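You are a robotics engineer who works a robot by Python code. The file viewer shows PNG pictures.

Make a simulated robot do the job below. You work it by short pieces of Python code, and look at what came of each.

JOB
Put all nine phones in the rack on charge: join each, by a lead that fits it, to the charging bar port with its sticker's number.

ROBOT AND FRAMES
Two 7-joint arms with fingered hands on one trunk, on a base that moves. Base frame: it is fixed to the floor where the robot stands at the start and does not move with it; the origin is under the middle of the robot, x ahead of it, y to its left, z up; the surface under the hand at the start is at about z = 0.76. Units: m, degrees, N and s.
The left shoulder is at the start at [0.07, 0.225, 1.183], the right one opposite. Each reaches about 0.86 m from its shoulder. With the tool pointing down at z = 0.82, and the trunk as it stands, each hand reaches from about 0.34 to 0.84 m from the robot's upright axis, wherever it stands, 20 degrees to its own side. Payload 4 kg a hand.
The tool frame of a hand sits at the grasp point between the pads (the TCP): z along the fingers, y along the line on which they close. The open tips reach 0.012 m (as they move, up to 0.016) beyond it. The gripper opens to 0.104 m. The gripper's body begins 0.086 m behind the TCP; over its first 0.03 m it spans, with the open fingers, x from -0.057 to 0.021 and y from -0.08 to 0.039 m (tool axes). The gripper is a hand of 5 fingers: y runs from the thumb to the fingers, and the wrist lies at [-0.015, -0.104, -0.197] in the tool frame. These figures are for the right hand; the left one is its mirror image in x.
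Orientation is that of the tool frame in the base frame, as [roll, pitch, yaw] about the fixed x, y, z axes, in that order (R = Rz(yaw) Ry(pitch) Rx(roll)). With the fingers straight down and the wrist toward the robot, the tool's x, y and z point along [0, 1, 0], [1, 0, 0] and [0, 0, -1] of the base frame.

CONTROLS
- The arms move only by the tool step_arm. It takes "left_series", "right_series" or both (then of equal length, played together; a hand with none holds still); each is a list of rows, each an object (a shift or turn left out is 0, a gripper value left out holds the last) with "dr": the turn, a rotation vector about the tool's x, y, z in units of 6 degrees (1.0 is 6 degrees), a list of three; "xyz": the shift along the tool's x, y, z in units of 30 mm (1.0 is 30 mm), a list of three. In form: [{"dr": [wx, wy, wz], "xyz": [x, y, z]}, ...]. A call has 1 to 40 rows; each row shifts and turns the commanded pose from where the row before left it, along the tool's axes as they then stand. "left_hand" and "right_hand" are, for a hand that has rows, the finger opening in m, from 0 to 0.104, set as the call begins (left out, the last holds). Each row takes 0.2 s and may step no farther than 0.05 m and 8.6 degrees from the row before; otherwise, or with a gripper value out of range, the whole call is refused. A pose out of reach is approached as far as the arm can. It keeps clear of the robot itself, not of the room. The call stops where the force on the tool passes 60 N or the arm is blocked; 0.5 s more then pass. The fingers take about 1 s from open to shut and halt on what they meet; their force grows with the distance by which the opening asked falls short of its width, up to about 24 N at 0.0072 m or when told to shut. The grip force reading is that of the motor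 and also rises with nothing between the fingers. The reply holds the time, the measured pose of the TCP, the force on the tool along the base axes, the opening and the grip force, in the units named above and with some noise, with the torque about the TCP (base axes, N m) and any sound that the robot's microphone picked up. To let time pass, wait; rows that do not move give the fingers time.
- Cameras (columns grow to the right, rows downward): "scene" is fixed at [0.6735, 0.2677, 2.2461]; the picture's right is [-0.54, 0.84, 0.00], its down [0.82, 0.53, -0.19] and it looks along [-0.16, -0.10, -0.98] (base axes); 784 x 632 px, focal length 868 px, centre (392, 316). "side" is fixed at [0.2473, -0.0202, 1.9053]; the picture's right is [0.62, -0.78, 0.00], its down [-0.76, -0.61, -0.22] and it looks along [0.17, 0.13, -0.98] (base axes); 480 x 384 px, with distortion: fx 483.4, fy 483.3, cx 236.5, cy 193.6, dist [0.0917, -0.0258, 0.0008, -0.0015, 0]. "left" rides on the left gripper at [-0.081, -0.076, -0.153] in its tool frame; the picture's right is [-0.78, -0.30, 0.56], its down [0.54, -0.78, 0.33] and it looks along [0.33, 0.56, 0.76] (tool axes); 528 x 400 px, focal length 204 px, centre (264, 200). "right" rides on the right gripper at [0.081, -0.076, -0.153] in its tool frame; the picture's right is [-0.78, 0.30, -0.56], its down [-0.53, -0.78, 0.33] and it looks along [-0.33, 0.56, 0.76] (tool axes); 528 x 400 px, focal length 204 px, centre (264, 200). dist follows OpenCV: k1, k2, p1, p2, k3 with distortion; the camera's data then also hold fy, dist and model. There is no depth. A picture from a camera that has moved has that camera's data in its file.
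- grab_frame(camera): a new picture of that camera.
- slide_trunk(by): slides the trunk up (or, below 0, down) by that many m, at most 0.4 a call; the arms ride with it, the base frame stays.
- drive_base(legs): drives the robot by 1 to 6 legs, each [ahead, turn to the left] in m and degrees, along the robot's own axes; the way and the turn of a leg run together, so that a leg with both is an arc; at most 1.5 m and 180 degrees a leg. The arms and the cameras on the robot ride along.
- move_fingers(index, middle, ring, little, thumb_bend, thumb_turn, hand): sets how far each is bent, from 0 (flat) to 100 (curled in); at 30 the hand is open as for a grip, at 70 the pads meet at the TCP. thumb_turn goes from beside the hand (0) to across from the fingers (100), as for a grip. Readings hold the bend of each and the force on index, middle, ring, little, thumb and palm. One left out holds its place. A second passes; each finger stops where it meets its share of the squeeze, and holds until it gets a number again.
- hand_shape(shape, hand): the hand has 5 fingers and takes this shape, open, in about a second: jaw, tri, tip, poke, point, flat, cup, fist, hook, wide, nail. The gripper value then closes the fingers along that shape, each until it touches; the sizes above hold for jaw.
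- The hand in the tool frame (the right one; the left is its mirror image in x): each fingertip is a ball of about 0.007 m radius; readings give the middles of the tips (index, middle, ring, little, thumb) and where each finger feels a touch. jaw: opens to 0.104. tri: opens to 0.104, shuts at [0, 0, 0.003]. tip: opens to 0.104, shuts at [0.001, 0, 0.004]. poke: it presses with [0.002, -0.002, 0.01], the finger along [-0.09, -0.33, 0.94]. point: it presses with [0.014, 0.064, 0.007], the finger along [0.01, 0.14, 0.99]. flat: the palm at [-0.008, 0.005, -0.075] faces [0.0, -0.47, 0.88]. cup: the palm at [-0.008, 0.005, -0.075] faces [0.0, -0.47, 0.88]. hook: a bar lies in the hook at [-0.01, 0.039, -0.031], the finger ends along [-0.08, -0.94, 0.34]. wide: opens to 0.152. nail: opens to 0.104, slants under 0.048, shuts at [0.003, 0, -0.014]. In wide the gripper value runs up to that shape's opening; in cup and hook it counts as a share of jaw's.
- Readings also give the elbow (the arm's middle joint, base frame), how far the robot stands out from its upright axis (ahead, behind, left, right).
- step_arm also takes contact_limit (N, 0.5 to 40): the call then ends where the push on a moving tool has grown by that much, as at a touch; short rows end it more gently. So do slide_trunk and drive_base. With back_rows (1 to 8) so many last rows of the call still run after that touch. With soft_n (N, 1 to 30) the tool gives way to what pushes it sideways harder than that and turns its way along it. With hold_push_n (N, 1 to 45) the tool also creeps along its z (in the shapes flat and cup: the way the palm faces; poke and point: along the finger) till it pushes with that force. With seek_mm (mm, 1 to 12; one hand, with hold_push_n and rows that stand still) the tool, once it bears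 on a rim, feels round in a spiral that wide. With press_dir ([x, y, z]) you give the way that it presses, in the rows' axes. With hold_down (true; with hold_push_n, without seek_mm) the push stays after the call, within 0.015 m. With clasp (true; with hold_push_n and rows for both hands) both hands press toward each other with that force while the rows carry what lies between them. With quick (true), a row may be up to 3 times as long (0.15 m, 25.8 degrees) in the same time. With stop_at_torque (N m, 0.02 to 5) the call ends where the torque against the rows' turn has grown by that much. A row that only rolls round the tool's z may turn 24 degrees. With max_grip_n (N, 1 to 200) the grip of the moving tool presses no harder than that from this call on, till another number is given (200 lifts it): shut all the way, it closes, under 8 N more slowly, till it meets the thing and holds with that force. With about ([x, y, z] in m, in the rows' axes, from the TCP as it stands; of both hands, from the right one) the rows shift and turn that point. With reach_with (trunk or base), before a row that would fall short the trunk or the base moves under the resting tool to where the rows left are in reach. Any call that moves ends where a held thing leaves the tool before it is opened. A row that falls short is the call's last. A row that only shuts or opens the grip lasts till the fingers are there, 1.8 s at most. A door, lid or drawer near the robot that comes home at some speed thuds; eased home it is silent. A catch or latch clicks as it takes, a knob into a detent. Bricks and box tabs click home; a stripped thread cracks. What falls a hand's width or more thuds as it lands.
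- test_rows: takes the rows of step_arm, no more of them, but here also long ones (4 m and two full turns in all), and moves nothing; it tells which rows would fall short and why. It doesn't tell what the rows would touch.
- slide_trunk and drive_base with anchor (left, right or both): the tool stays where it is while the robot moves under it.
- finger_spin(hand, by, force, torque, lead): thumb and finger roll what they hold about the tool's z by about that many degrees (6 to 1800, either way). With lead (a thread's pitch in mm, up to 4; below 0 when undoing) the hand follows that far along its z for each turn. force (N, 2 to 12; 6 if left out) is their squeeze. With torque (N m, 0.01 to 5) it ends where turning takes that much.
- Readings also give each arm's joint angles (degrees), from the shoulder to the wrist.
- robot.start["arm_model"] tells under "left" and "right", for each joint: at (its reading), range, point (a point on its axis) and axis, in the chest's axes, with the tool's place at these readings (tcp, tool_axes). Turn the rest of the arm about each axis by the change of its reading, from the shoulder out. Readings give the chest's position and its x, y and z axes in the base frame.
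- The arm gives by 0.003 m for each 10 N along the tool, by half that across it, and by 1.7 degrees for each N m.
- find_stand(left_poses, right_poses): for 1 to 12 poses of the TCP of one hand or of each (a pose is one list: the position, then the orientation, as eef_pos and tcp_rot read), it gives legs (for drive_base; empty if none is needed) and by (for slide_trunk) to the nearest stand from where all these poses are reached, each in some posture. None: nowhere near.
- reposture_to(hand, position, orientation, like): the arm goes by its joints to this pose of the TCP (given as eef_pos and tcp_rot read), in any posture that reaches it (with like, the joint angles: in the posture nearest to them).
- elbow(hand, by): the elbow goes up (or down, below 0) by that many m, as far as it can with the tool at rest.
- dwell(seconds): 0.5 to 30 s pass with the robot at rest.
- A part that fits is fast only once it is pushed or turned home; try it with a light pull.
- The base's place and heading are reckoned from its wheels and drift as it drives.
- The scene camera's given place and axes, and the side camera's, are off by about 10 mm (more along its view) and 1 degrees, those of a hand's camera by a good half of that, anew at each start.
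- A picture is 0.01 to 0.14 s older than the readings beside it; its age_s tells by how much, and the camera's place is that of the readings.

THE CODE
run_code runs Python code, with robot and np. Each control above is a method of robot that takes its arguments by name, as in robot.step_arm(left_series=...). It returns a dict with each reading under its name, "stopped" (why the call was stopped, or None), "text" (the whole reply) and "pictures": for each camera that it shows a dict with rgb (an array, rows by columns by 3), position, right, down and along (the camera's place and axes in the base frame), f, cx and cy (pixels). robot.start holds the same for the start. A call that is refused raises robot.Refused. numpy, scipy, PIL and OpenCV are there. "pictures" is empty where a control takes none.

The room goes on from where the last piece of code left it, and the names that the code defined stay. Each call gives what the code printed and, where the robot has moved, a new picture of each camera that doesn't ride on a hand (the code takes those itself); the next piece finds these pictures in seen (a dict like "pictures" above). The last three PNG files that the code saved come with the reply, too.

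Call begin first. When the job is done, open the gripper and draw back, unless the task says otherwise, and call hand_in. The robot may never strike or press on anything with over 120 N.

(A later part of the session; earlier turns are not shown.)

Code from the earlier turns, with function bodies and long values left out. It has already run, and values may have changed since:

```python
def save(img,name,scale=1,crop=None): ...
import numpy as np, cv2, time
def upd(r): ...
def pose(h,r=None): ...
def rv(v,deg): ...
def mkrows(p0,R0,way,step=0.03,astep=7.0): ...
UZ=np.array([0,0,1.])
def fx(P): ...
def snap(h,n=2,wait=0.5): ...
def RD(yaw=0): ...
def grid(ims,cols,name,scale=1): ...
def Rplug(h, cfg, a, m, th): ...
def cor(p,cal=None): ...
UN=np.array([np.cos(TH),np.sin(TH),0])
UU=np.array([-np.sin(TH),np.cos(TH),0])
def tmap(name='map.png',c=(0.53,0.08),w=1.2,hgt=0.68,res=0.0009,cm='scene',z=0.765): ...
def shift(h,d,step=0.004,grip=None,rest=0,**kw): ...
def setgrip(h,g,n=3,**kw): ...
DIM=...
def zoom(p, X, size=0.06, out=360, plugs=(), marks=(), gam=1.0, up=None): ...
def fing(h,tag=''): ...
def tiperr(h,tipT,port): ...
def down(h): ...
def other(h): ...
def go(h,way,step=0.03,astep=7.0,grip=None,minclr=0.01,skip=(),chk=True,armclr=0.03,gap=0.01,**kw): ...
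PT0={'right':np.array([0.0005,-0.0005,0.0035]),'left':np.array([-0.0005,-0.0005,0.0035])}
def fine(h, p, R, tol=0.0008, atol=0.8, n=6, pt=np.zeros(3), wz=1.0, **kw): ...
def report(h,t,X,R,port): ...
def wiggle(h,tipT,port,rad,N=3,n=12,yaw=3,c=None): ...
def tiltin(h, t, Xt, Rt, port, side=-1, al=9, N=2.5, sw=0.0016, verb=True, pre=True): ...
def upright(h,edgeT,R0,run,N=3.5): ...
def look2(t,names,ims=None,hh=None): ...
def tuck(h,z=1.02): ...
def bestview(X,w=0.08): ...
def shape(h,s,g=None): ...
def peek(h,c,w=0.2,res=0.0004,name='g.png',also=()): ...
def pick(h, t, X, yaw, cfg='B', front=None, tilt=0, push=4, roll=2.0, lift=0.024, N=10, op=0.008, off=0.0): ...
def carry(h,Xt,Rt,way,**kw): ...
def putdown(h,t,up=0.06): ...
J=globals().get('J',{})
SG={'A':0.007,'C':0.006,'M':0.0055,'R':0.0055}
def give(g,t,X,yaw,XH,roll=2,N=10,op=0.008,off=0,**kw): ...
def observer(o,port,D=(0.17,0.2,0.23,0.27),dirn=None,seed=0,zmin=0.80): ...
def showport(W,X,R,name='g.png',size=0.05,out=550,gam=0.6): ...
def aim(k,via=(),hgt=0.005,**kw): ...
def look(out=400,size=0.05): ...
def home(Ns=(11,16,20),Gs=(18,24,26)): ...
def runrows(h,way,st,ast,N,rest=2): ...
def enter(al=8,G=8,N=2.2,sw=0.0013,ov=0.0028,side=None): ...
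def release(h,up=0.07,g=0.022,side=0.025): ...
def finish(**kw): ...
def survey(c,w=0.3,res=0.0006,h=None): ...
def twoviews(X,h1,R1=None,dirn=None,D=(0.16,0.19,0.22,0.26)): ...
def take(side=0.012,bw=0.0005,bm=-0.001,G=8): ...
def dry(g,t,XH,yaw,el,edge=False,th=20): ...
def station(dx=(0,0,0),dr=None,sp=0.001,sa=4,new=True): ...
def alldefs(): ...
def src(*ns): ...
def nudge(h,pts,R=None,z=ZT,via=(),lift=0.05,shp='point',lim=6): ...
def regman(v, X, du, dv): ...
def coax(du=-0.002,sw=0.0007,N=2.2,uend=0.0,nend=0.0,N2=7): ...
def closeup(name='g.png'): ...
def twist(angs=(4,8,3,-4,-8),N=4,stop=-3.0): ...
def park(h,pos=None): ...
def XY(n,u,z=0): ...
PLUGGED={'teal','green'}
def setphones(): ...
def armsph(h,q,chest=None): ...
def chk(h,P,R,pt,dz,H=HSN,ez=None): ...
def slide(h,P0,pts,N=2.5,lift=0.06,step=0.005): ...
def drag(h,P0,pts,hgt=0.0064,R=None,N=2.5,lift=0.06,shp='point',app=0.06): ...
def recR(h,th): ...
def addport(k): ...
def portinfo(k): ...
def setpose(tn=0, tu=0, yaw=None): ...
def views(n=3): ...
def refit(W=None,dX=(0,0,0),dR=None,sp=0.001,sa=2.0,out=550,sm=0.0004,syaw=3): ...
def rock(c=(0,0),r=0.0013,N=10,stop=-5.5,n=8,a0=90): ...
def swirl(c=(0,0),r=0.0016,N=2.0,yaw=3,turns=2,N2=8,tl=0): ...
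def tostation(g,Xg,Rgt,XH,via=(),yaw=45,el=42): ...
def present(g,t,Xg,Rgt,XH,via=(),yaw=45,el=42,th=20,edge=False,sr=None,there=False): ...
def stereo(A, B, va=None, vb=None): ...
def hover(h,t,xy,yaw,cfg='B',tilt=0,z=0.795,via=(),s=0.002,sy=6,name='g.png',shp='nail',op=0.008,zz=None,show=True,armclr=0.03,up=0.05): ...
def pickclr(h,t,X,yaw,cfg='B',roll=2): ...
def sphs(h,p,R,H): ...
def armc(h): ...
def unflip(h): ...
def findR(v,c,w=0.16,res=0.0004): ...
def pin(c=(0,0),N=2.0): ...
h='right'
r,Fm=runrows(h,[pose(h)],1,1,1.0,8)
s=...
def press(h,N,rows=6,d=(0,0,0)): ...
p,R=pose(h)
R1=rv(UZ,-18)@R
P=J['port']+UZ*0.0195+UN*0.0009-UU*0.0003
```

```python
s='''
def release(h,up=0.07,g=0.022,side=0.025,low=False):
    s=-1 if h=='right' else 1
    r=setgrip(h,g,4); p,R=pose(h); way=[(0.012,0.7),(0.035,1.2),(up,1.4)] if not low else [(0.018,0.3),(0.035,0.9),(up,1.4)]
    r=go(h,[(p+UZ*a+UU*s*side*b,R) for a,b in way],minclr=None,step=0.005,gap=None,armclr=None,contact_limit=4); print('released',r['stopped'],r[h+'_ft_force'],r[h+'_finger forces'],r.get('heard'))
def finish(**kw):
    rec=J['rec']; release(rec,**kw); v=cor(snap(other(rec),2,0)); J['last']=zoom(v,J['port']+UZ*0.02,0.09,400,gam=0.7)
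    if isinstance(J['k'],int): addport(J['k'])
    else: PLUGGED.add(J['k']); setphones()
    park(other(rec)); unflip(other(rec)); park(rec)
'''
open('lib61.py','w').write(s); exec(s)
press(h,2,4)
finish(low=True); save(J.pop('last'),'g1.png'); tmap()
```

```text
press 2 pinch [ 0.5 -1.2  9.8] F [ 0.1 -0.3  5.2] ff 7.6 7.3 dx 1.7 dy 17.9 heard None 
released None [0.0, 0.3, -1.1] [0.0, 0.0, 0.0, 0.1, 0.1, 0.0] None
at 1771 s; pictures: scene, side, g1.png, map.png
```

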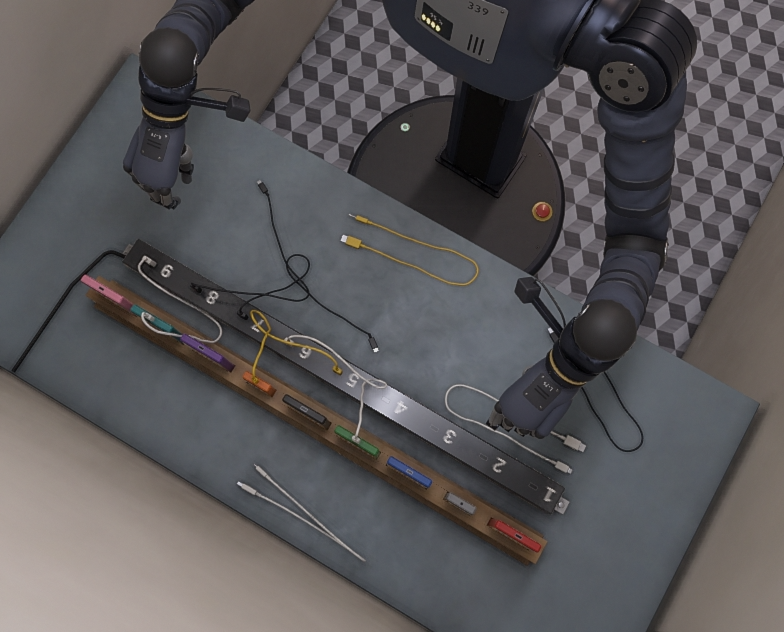

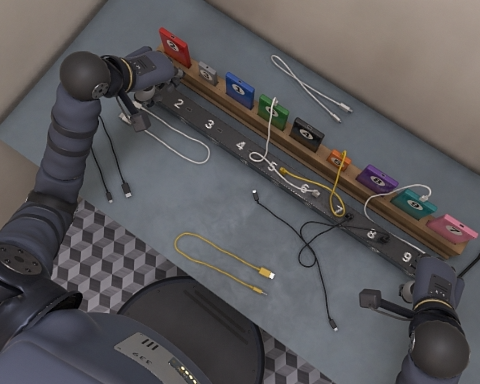

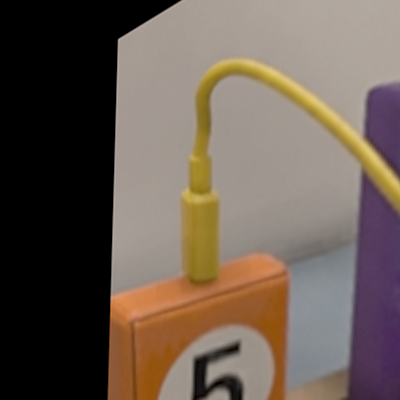

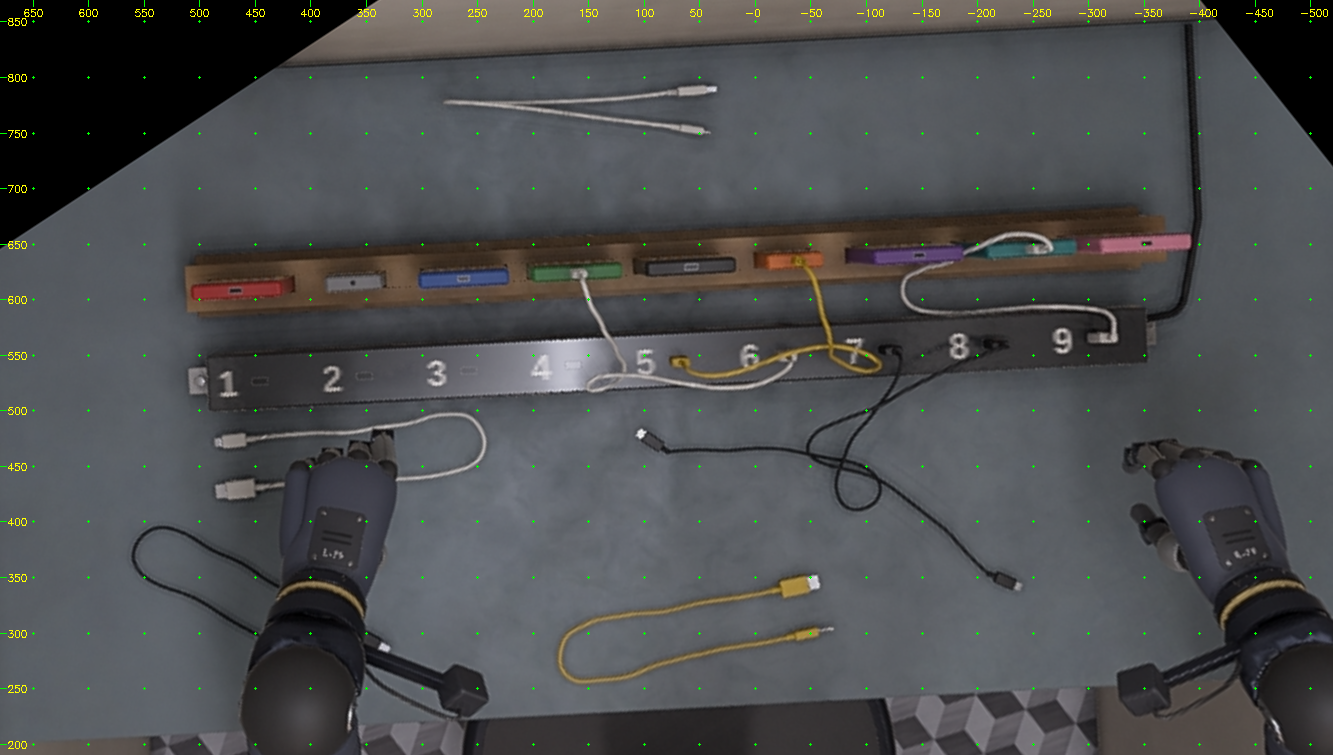

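```python
shape('left','tip',0.024)
go('right',(np.array([0.41,-0.22,0.90]),RD(0))); tuck('right',0.96)
X,yw=hover('right','M',(0.347,-0.224),-110,sy=8); dry('right','M',(0.45,-0.05,0.97),45,42)
```

```text
plug [ 0.3467 -0.2258  0.7625] -113.2 q [-26.6, 18.0, -13.1, 124.7, -15.6, -66.8, 45.3] elbow [-0.0511, -0.3234, 0.9703] pick clearance ((0.1452, 'bar', 2), (0.1458, 'table', 11))
right [ 23.  22. -22. 101.  75. -82.   3.] 0.0 (0.1167, 'port7', 8) (0.1733, 'table', 2)
left [ -5.  -5.  -9. 113.  67. -58. -52.] 0.0 (0.1486, 'port6', 1) (0.1628, 'table', 4)
at 1779 s; pictures: scene, side, g.png
```

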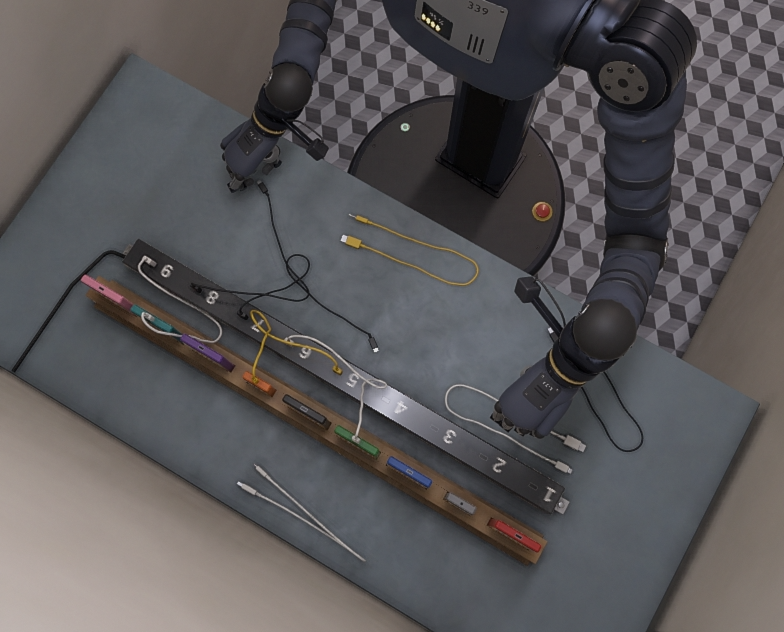

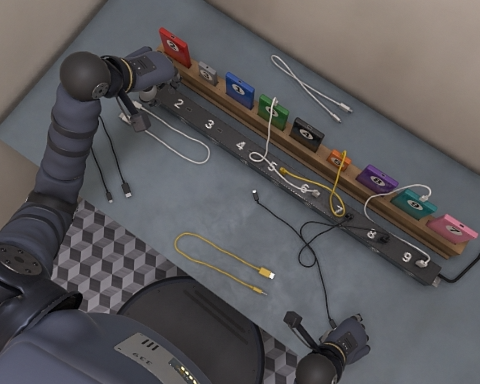

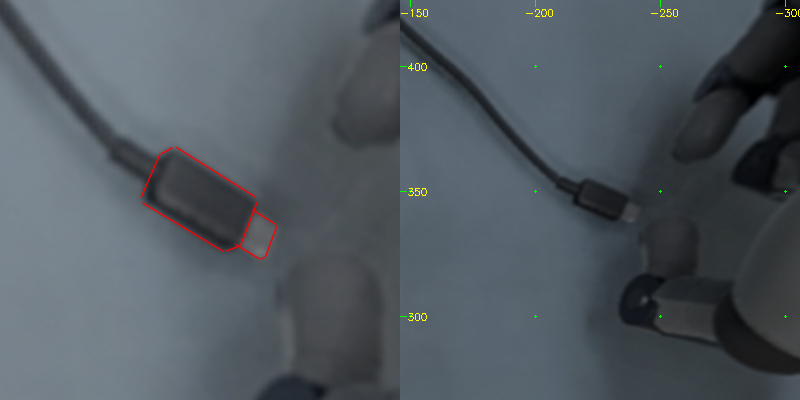

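```python
D_=alldefs()
s="GV={'A':0.0,'C':0.0015,'M':0.0015,'R':0.004}\n"+D_['take'][1].replace("r=setgrip(rec,0.0,5,max_grip_n=G)","r=setgrip(rec,GV[t],6,max_grip_n=G)")+"\n"
s+=D_['enter'][1].replace("setgrip(h,0.0,1,max_grip_n=G); ","").replace("r=push(h,tipT,port,7,4,max_grip_n=10)","r=push(h,tipT,port,7,4,**(dict(max_grip_n=10) if t=='A' else {}))").replace("e0_=0.002","e0_=0.003")+'''
def push(h,tipT,port,N,rows=6,d=None,**kw):
    p,R=pose(h); r=upd(robot.step_arm(**{h+'_series':(mkrows(p,R,[(p+np.array(d),R)],0.0007) if d is not None else [])+[{}]*rows},hold_push_n=N,press_dir=down(h),**kw))
    Fm=r.get(h+'_mean force',r[h+'_ft_force']); T=np.array(r[h+'_fingertips'])
    print('push',N,'err',tiperr(h,tipT,port),'F(n,u,z)',np.round([np.dot(Fm,UN),np.dot(Fm,UU),Fm[2]],1),'ff',r[h+'_finger forces'][0],r[h+'_finger forces'][4],'dx',round((T[0,0]-T[4,0])*1000,1),'heard',r.get('heard'),r['stopped'] or ''); return r
def home(Ns=None,Gs=None):
    rec=J['rec']; ok=False; A=J['t']=='A'
    for N,G in zip(Ns or ((11,16,20) if A else (10,12,14)),Gs or ((16,22,24) if A else (10,12,14))):
        r=push(rec,J['tipT'],J['port'],N,7,max_grip_n=G)
        if r.get('heard') and 'snap' in str(r['heard']): ok=True; break
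        T=np.array(r[rec+'_fingertips'])
        if r['stopped'] or abs(T[0,0]-T[4,0])>0.008: break
    if not r['stopped']: push(rec,J['tipT'],J['port'],2,4)
    closeup('g1.png'); print('SNAPPED' if ok else 'no snap'); return ok
'''
open('lib62.py','w').write(s); exec(s)
Xg,Rgt=pick('right','M',X,yw,front=SG['M']); XH=(0.45,-0.06,0.97)
present('right','M',Xg,Rgt,XH,via=[(np.array([0.40,-0.2,0.92]),RD(0))])
```

```text
down: along 1.7 across 0.1 tip heights [5.9 7.2] [0.8, 0.0, 0.0, 0.0, 3.9, 0.0]
shut: heights [6.  7.2] 0.0076 [10.4, 0.1, 0.0, 0.0, 8.4, 0.0] None
lift None 0.0071 [7.1, 0.0, 0.0, 0.1, 7.1, 0.0]
 t 1790.9 gap 0.0057 ff [8.0, 0.0, 0.0, 0.0, 8.2, 0.0] F [0.3, 0.0, 0.3] tips [0.0046, 0.0087, -0.0131] [0.0039, -0.0131, -0.0147] touch [[0.0005, 0.0042, -0.0095], None, None, None, [0.0014, -0.0068, -0.0102]] pos [0.4561, -0.0579, 0.9574] stop None []
fit shift [-0.7 -1.6 -1.6] [-0.4  2.   2.3] receiver sees it off by [0.1 0.8 0. ]
at 1791 s; pictures: scene, side, g.png
```

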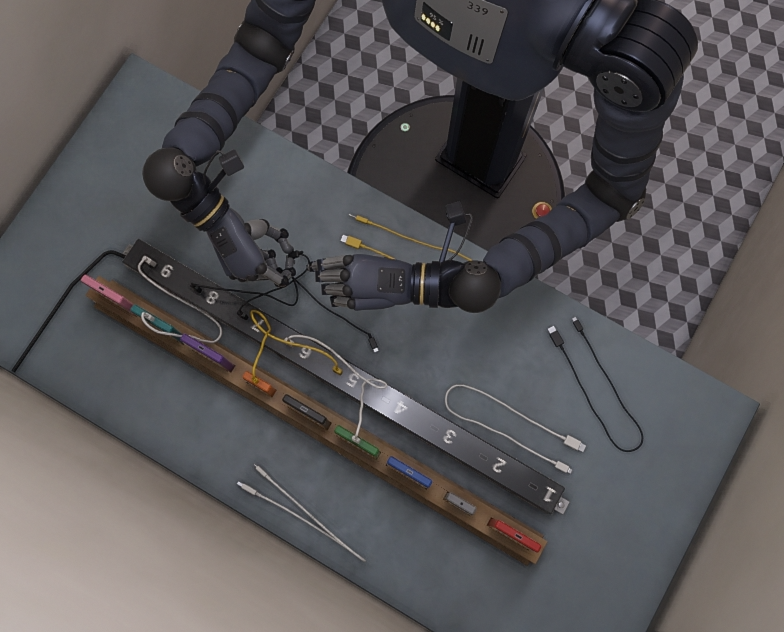

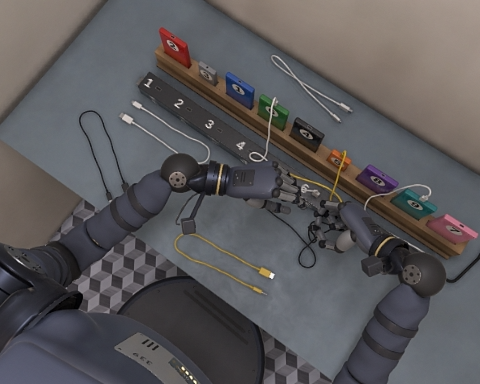

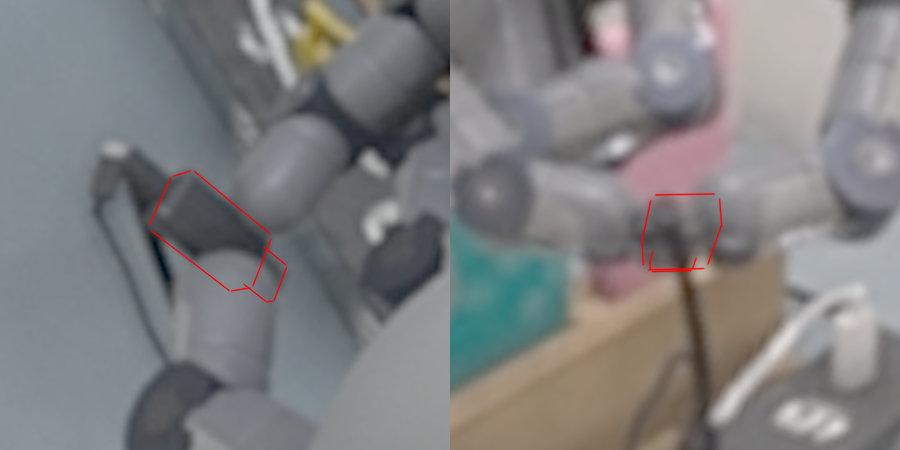

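```python
c=np.array([0.45,-0.07,0.88])
grid([zoom(J['vr'],c,0.26,600,gam=0.6),zoom(J['vl'],c,0.26,600,gam=0.6)],2,'g.png')
```

```text
at 1791 s; pictures: g.png
```

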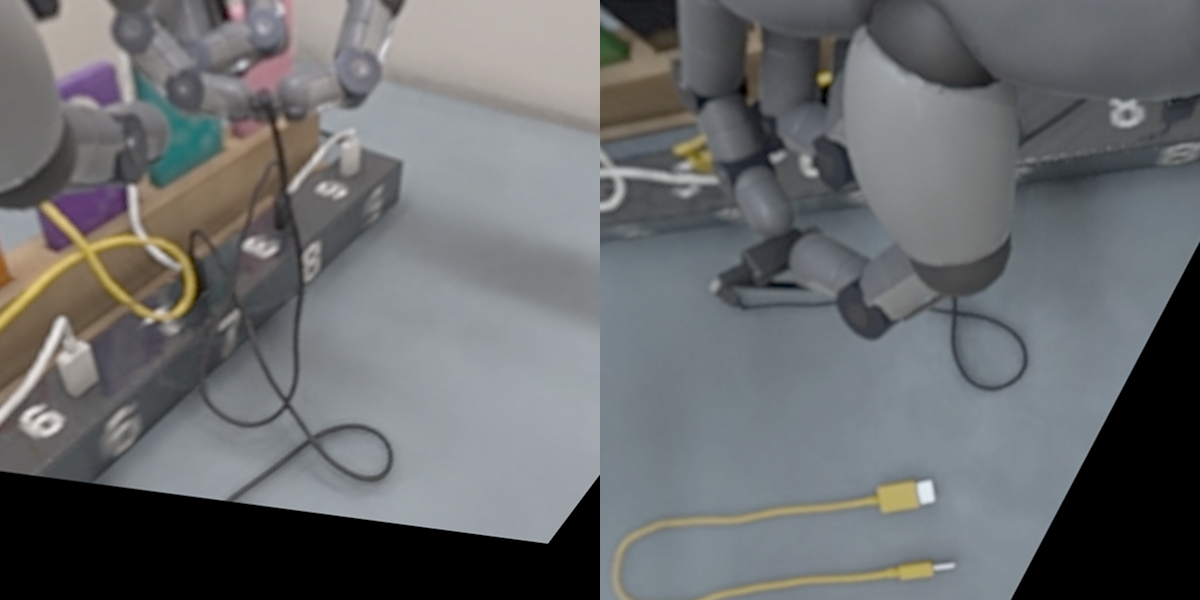

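```python
take(bw=0.0)
```

```text
receiver off (a,w,m) [-1.2  1.  -0.3] [0.0, 0.0, 0.0, 0.2, 0.0, 0.0]
shut t 1798.9 gap 0.0 ff [9.0, 0.0, 0.0, 0.1, 7.4, 0.1] F [-1.0, 0.7, 1.1] tips [-0.0015, 0.0069, 0.0039] [0.0002, -0.0092, 0.0029] touch [[-0.0013, 0.0029, 0.0048], None, None, None, [-0.0011, -0.0041, 0.0032]] pos [0.4511, -0.0533, 0.9757] stop None []
t 1804.1 touch-ball idx [ 0.3 -3.8 -1.1] th [ 0.   4.5 -0.5] centres apart 16.3 mid touch [-0.4 -0.8  3.2] N 8.7
centre-pinch (a,w,m) [ 4.7 -0.7  0.4]
at 1804 s; pictures: scene, side, g0.png
```

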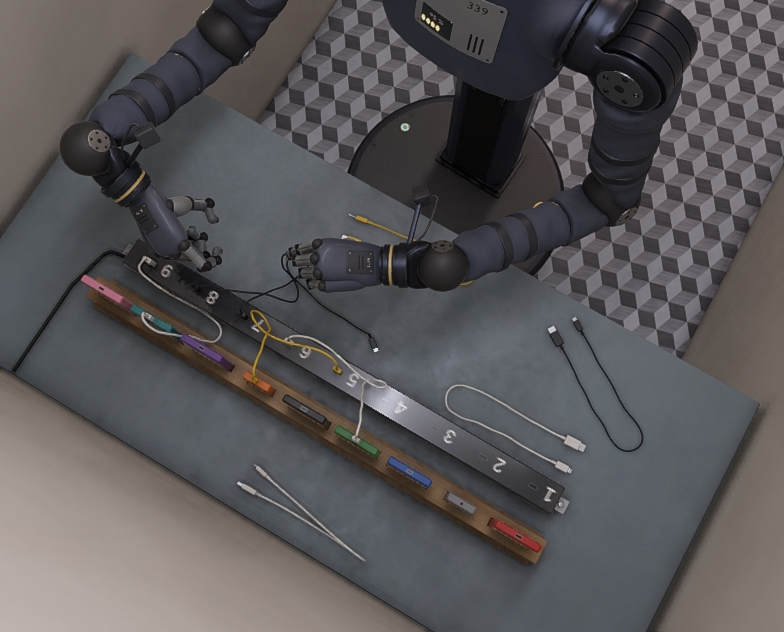

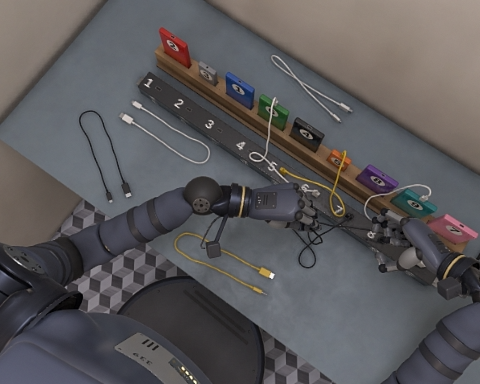

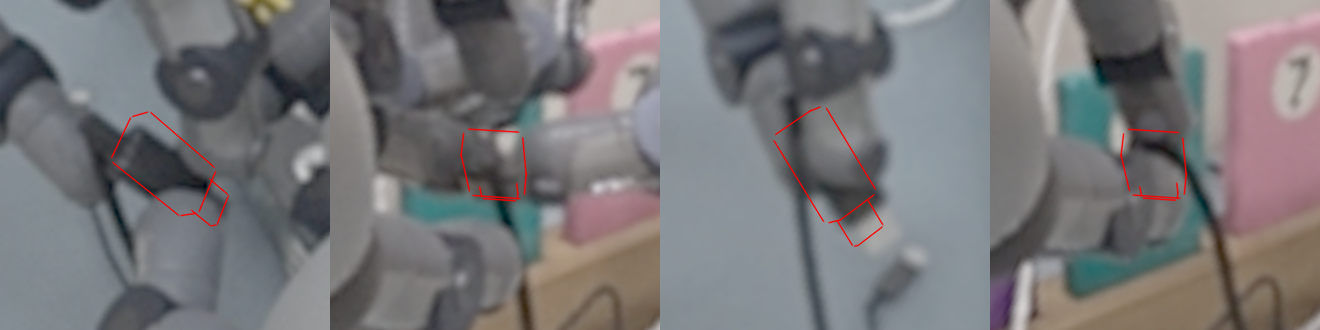

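```python
J['Xt']=J['Xt']+J['Rt'][:,0]*0.0015
tuck('right',0.97)
go('right',[(np.array([0.47,-0.30,1.0]),RD(25)),(np.array([0.47,-0.34,0.99]),Rplug('right','A',-UZ,rv(UZ,10)@-UN,25))],gap=0.0,armclr=0.02); tuck('right',0.96)
aim('purple',via=[(0.54,-0.10,1.0),(0.635,-0.105,0.99)],hgt=0.005,dirn=[-1,-0.65,0.4],D=(0.15,0.17,0.2,0.23,0.27),zmin=0.88)
```

```text
elbow [0.3328, 0.2026, 1.0657]
reg [array([0., 0., 0.]), array([0. , 1.5, 0.2])]
t 1820.6 touch-ball idx [-0.2 -1.2 -0.7] th [-0.4  4.9  0.4] centres apart 13.3 mid touch [-0.6  0.7  3.1] N 7.8
tilt n 0.3 u 0.6 yaw 0.7 tip err [0.5 0.4 5.9] centre-pinch (a,w,m) [ 5.7 -1.7  1.8]
fit moved [-1.1 -0.5 -0.2] [-0.6  0.   0.6] tips [-0.0009  0.0055  0.004 ] [ 0.0002 -0.0077  0.0025] 7.8
at 1821 s; pictures: scene, side, g.png
```

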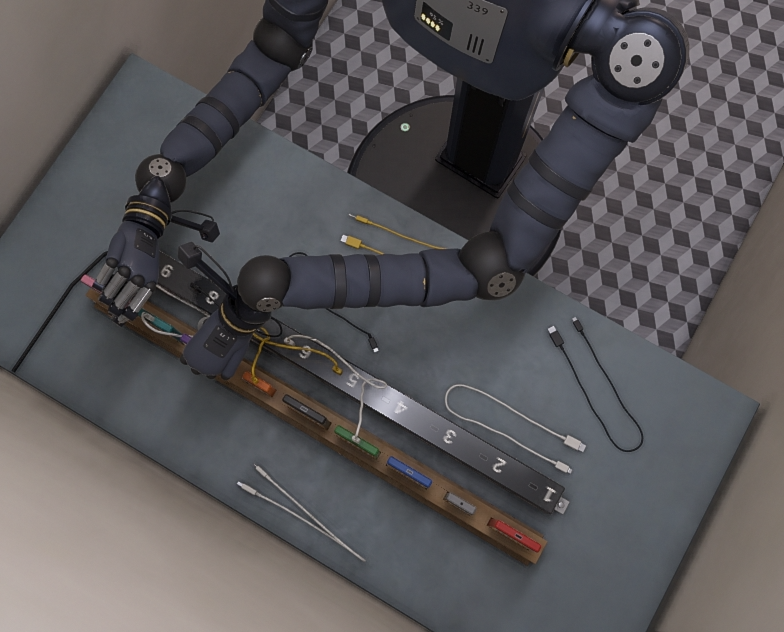

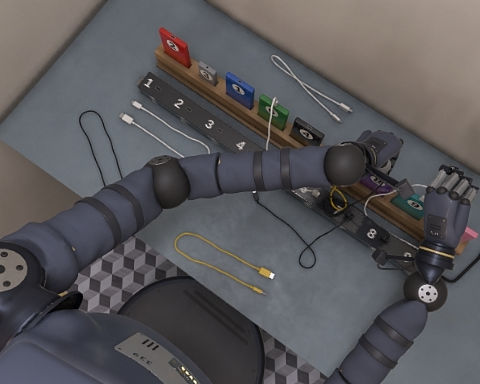

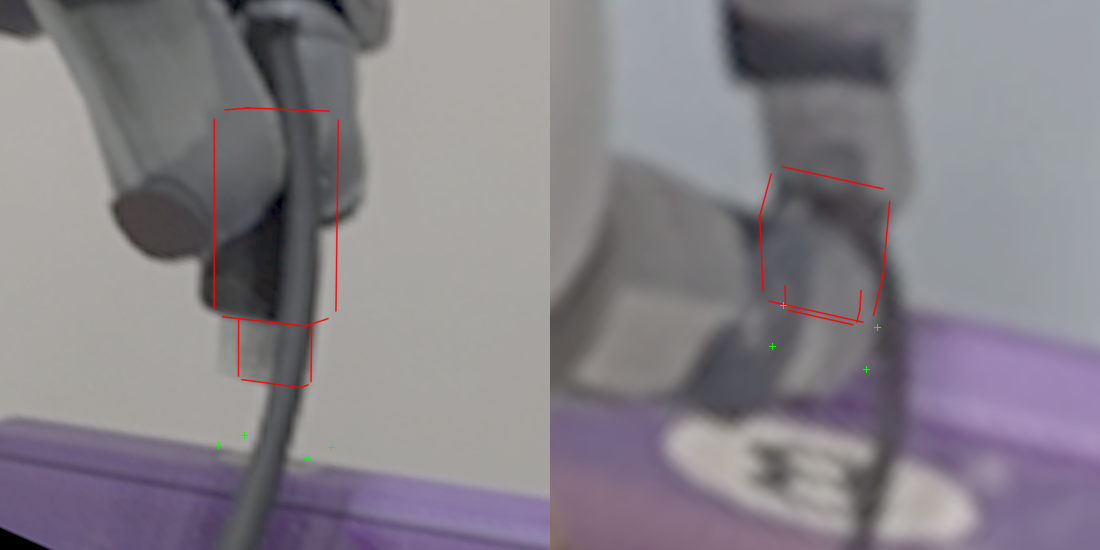

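```python
D_=alldefs(); s=D_['observer'][1].replace("zmin=0.80):","zmin=0.80,mg=55,direct=False):").replace("n=2500)","n=2500,mg=mg)").replace("for way in ([","for way in ([[(pose(o)[0]+[-0.02,0,0.02],pose(o)[1]),(p+[-0.02,0,0.02],R),(p,R)]] if direct else [])+list(([").replace("(p,R)]):\n","(p,R)])):\n")
open('lib63.py','w').write(s); exec(s)
observer('right',J['port']-UZ*0.008,dirn=[-1,-0.22,0.42],D=(0.16,0.18,0.2,0.23,0.27),zmin=0.87,mg=75,direct=True)
refit(dX=(0,0.0015,0.0005))
```

```text
obs: gap to other arm 0.002
reg [array([ 0.1, -0.9, -0.8]), array([0. , 1.5, 0.2])]
t 1826.0 touch-ball idx [-0.5 -1.4 -0.2] th [0.2 4.8 0.4] centres apart 13.3 mid touch [-0.5  0.6  3.4] N 7.8
tilt n 0.1 u 1.3 yaw 0.4 tip err [0.5 1.2 7.2] centre-pinch (a,w,m) [ 4.4 -1.1  1.9]
fit moved [-0.7 -0.7  0. ] [0.3 0.2 0.7] tips [-0.0009  0.0055  0.004 ] [ 0.0002 -0.0077  0.0025] 7.9
at 1826 s; pictures: scene, side, g.png
```

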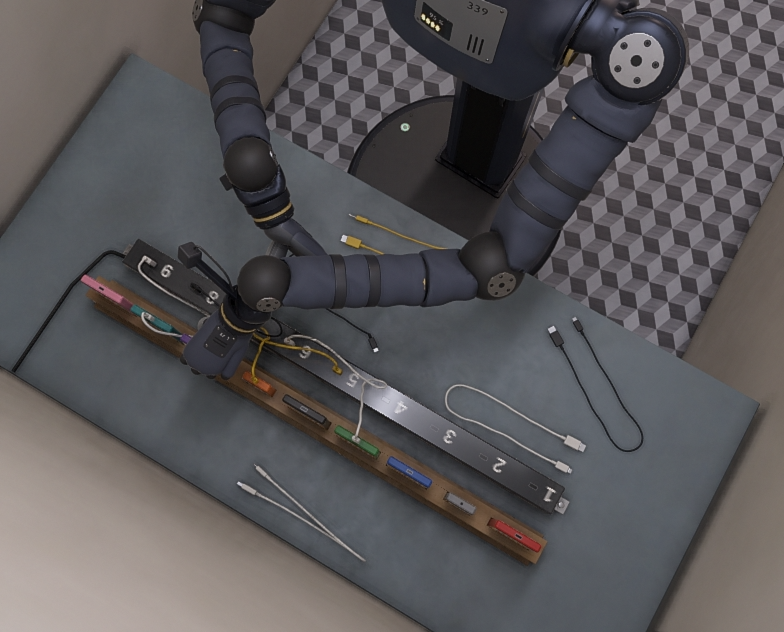

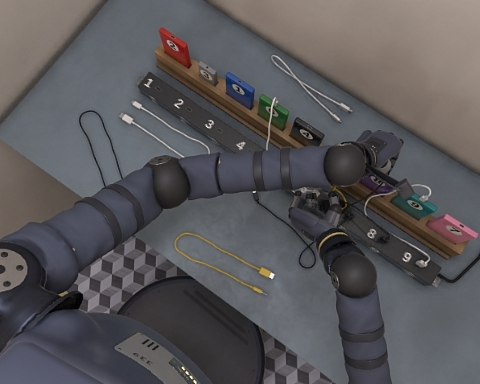

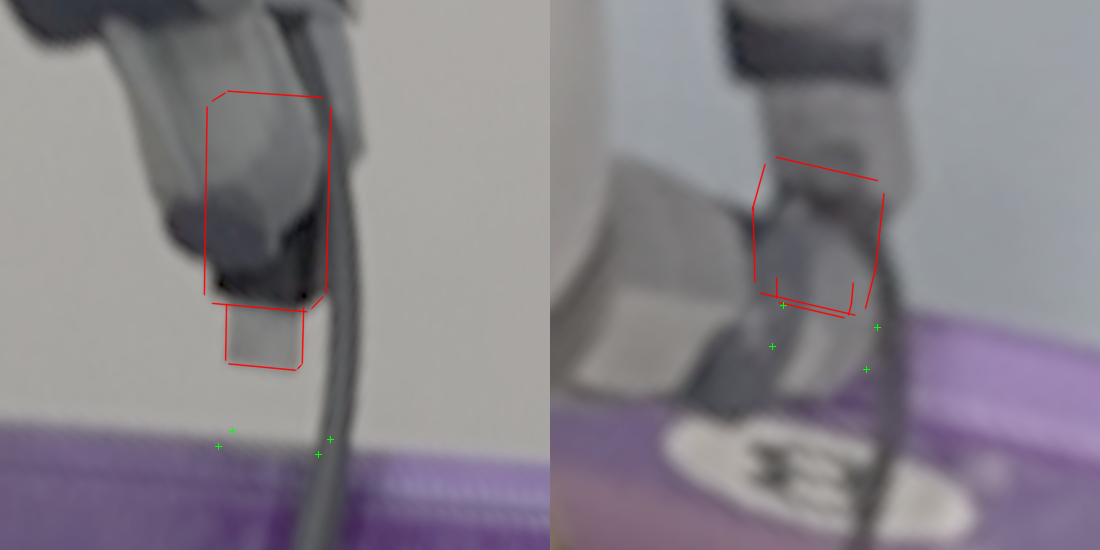

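```python
DIM['M']=((0.019,0.0098,0.0055),(0.006,0.0066,0.002))
d=enter(al=9,N=1.8,e0_=0.0022,ov=0.0024); closeup('g1.png')
```

```text
edge [0.6 1.3 2.4]
touch [1.4 2.7 0.5] [0.1 0.1 1.7]
slid edge [-0.4  3.8 -1.5] [ 0.4 -0.4  1.8]
4.5N edge [-1.2  5.6 -2.3] [ 0.2 -0.1  2.7]
upright tip [ 0.3  0.1 -1.7] [-0.   0.6  4.7]
push 7 err [ 0.4  1.  -2.2] F(n,u,z) [0.1 0.7 5.9] ff 9.3 9.0 dx -1.5 heard None
at 1839 s; pictures: scene, side, g.png, g1.png
```

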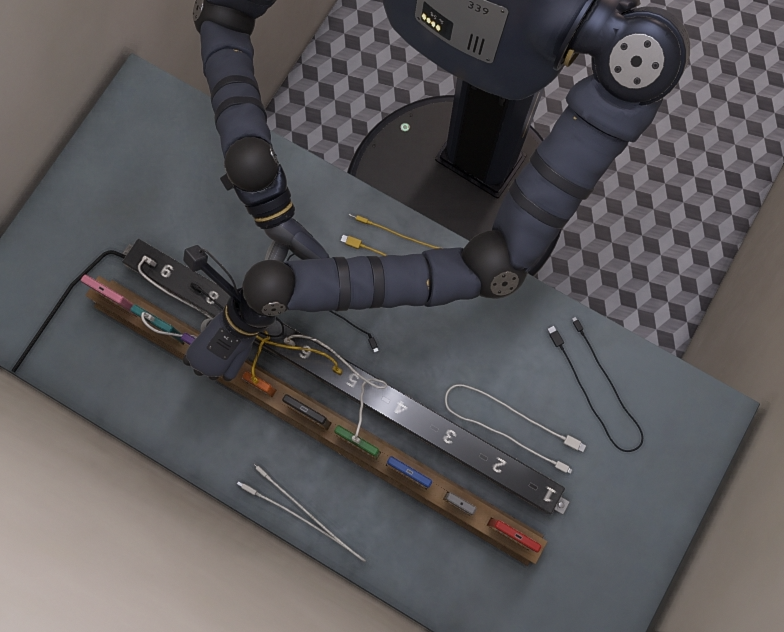

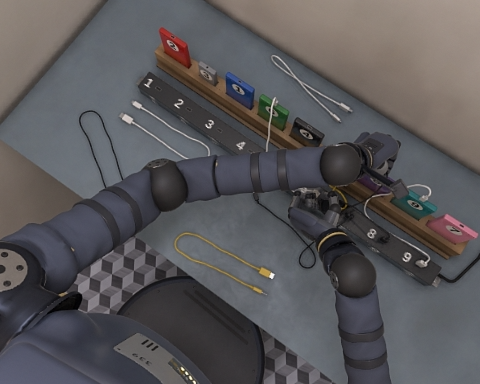

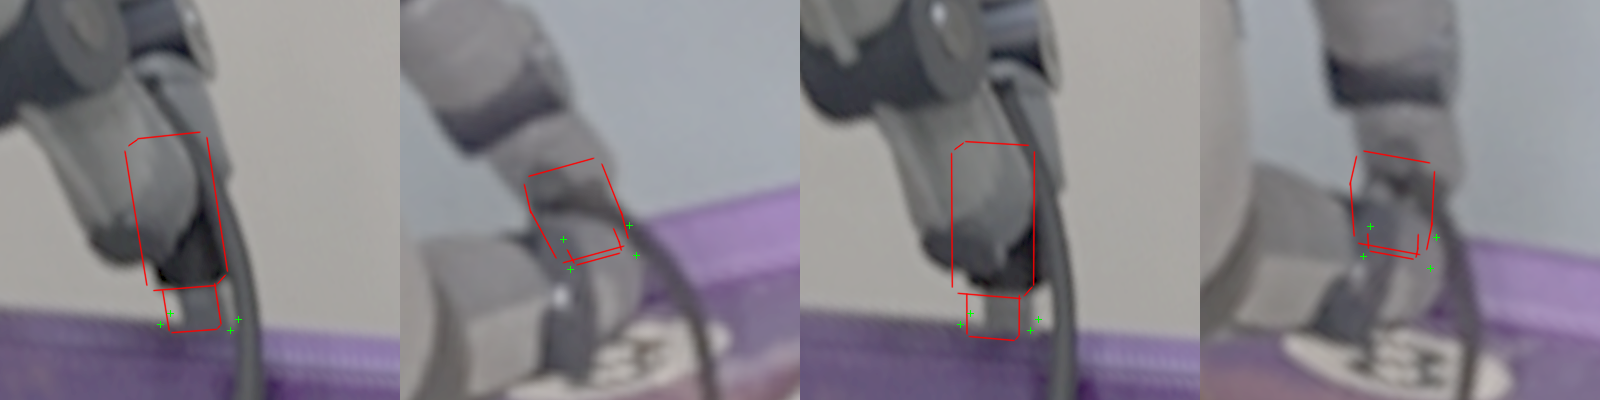

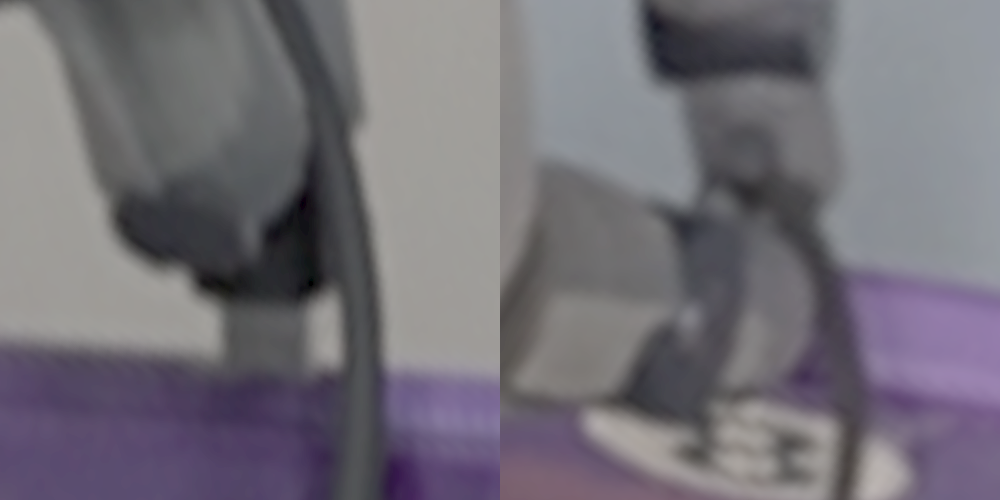

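```python
h='left'; shift(h,UZ*0.0065,0.002)
p,R=pose('right'); go('right',[(p+[-0.02,-0.06,0],R),(p+[-0.02,-0.16,0.02],R)],gap=0.0,armclr=0.02)
observer('right',J['port']-UZ*0.008,dirn=[-0.5,-1,0.75],D=(0.15,0.17,0.2,0.23,0.27),zmin=0.87,mg=70,direct=True)
print(armc('right')); refit(dX=(0,-0.0012,0.001))
```

```text
((0.1267, 'plugteal', 11), (0.0599, 'plugteal', 5))
reg [array([0., 0., 0.]), array([ 0.3,  0.5, -0.1])]
t 1848.4 touch-ball idx [-0.3 -1.5 -0.6] th [-1.7  5.9 -0.7] centres apart 14.2 mid touch [-0.8  0.7  2.9] N 8.4
tilt n -1.0 u 1.9 yaw -1.1 tip err [-1.7  0.7  1.4] centre-pinch (a,w,m) [ 3.3 -0.6  2.1]
fit moved [ 0.7  1.2 -0.5] [0.7 1.  1.8] tips [-0.0009  0.0055  0.004 ] [ 0.0012 -0.0085  0.0031] 8.3
at 1848 s; pictures: scene, side, g.png
```

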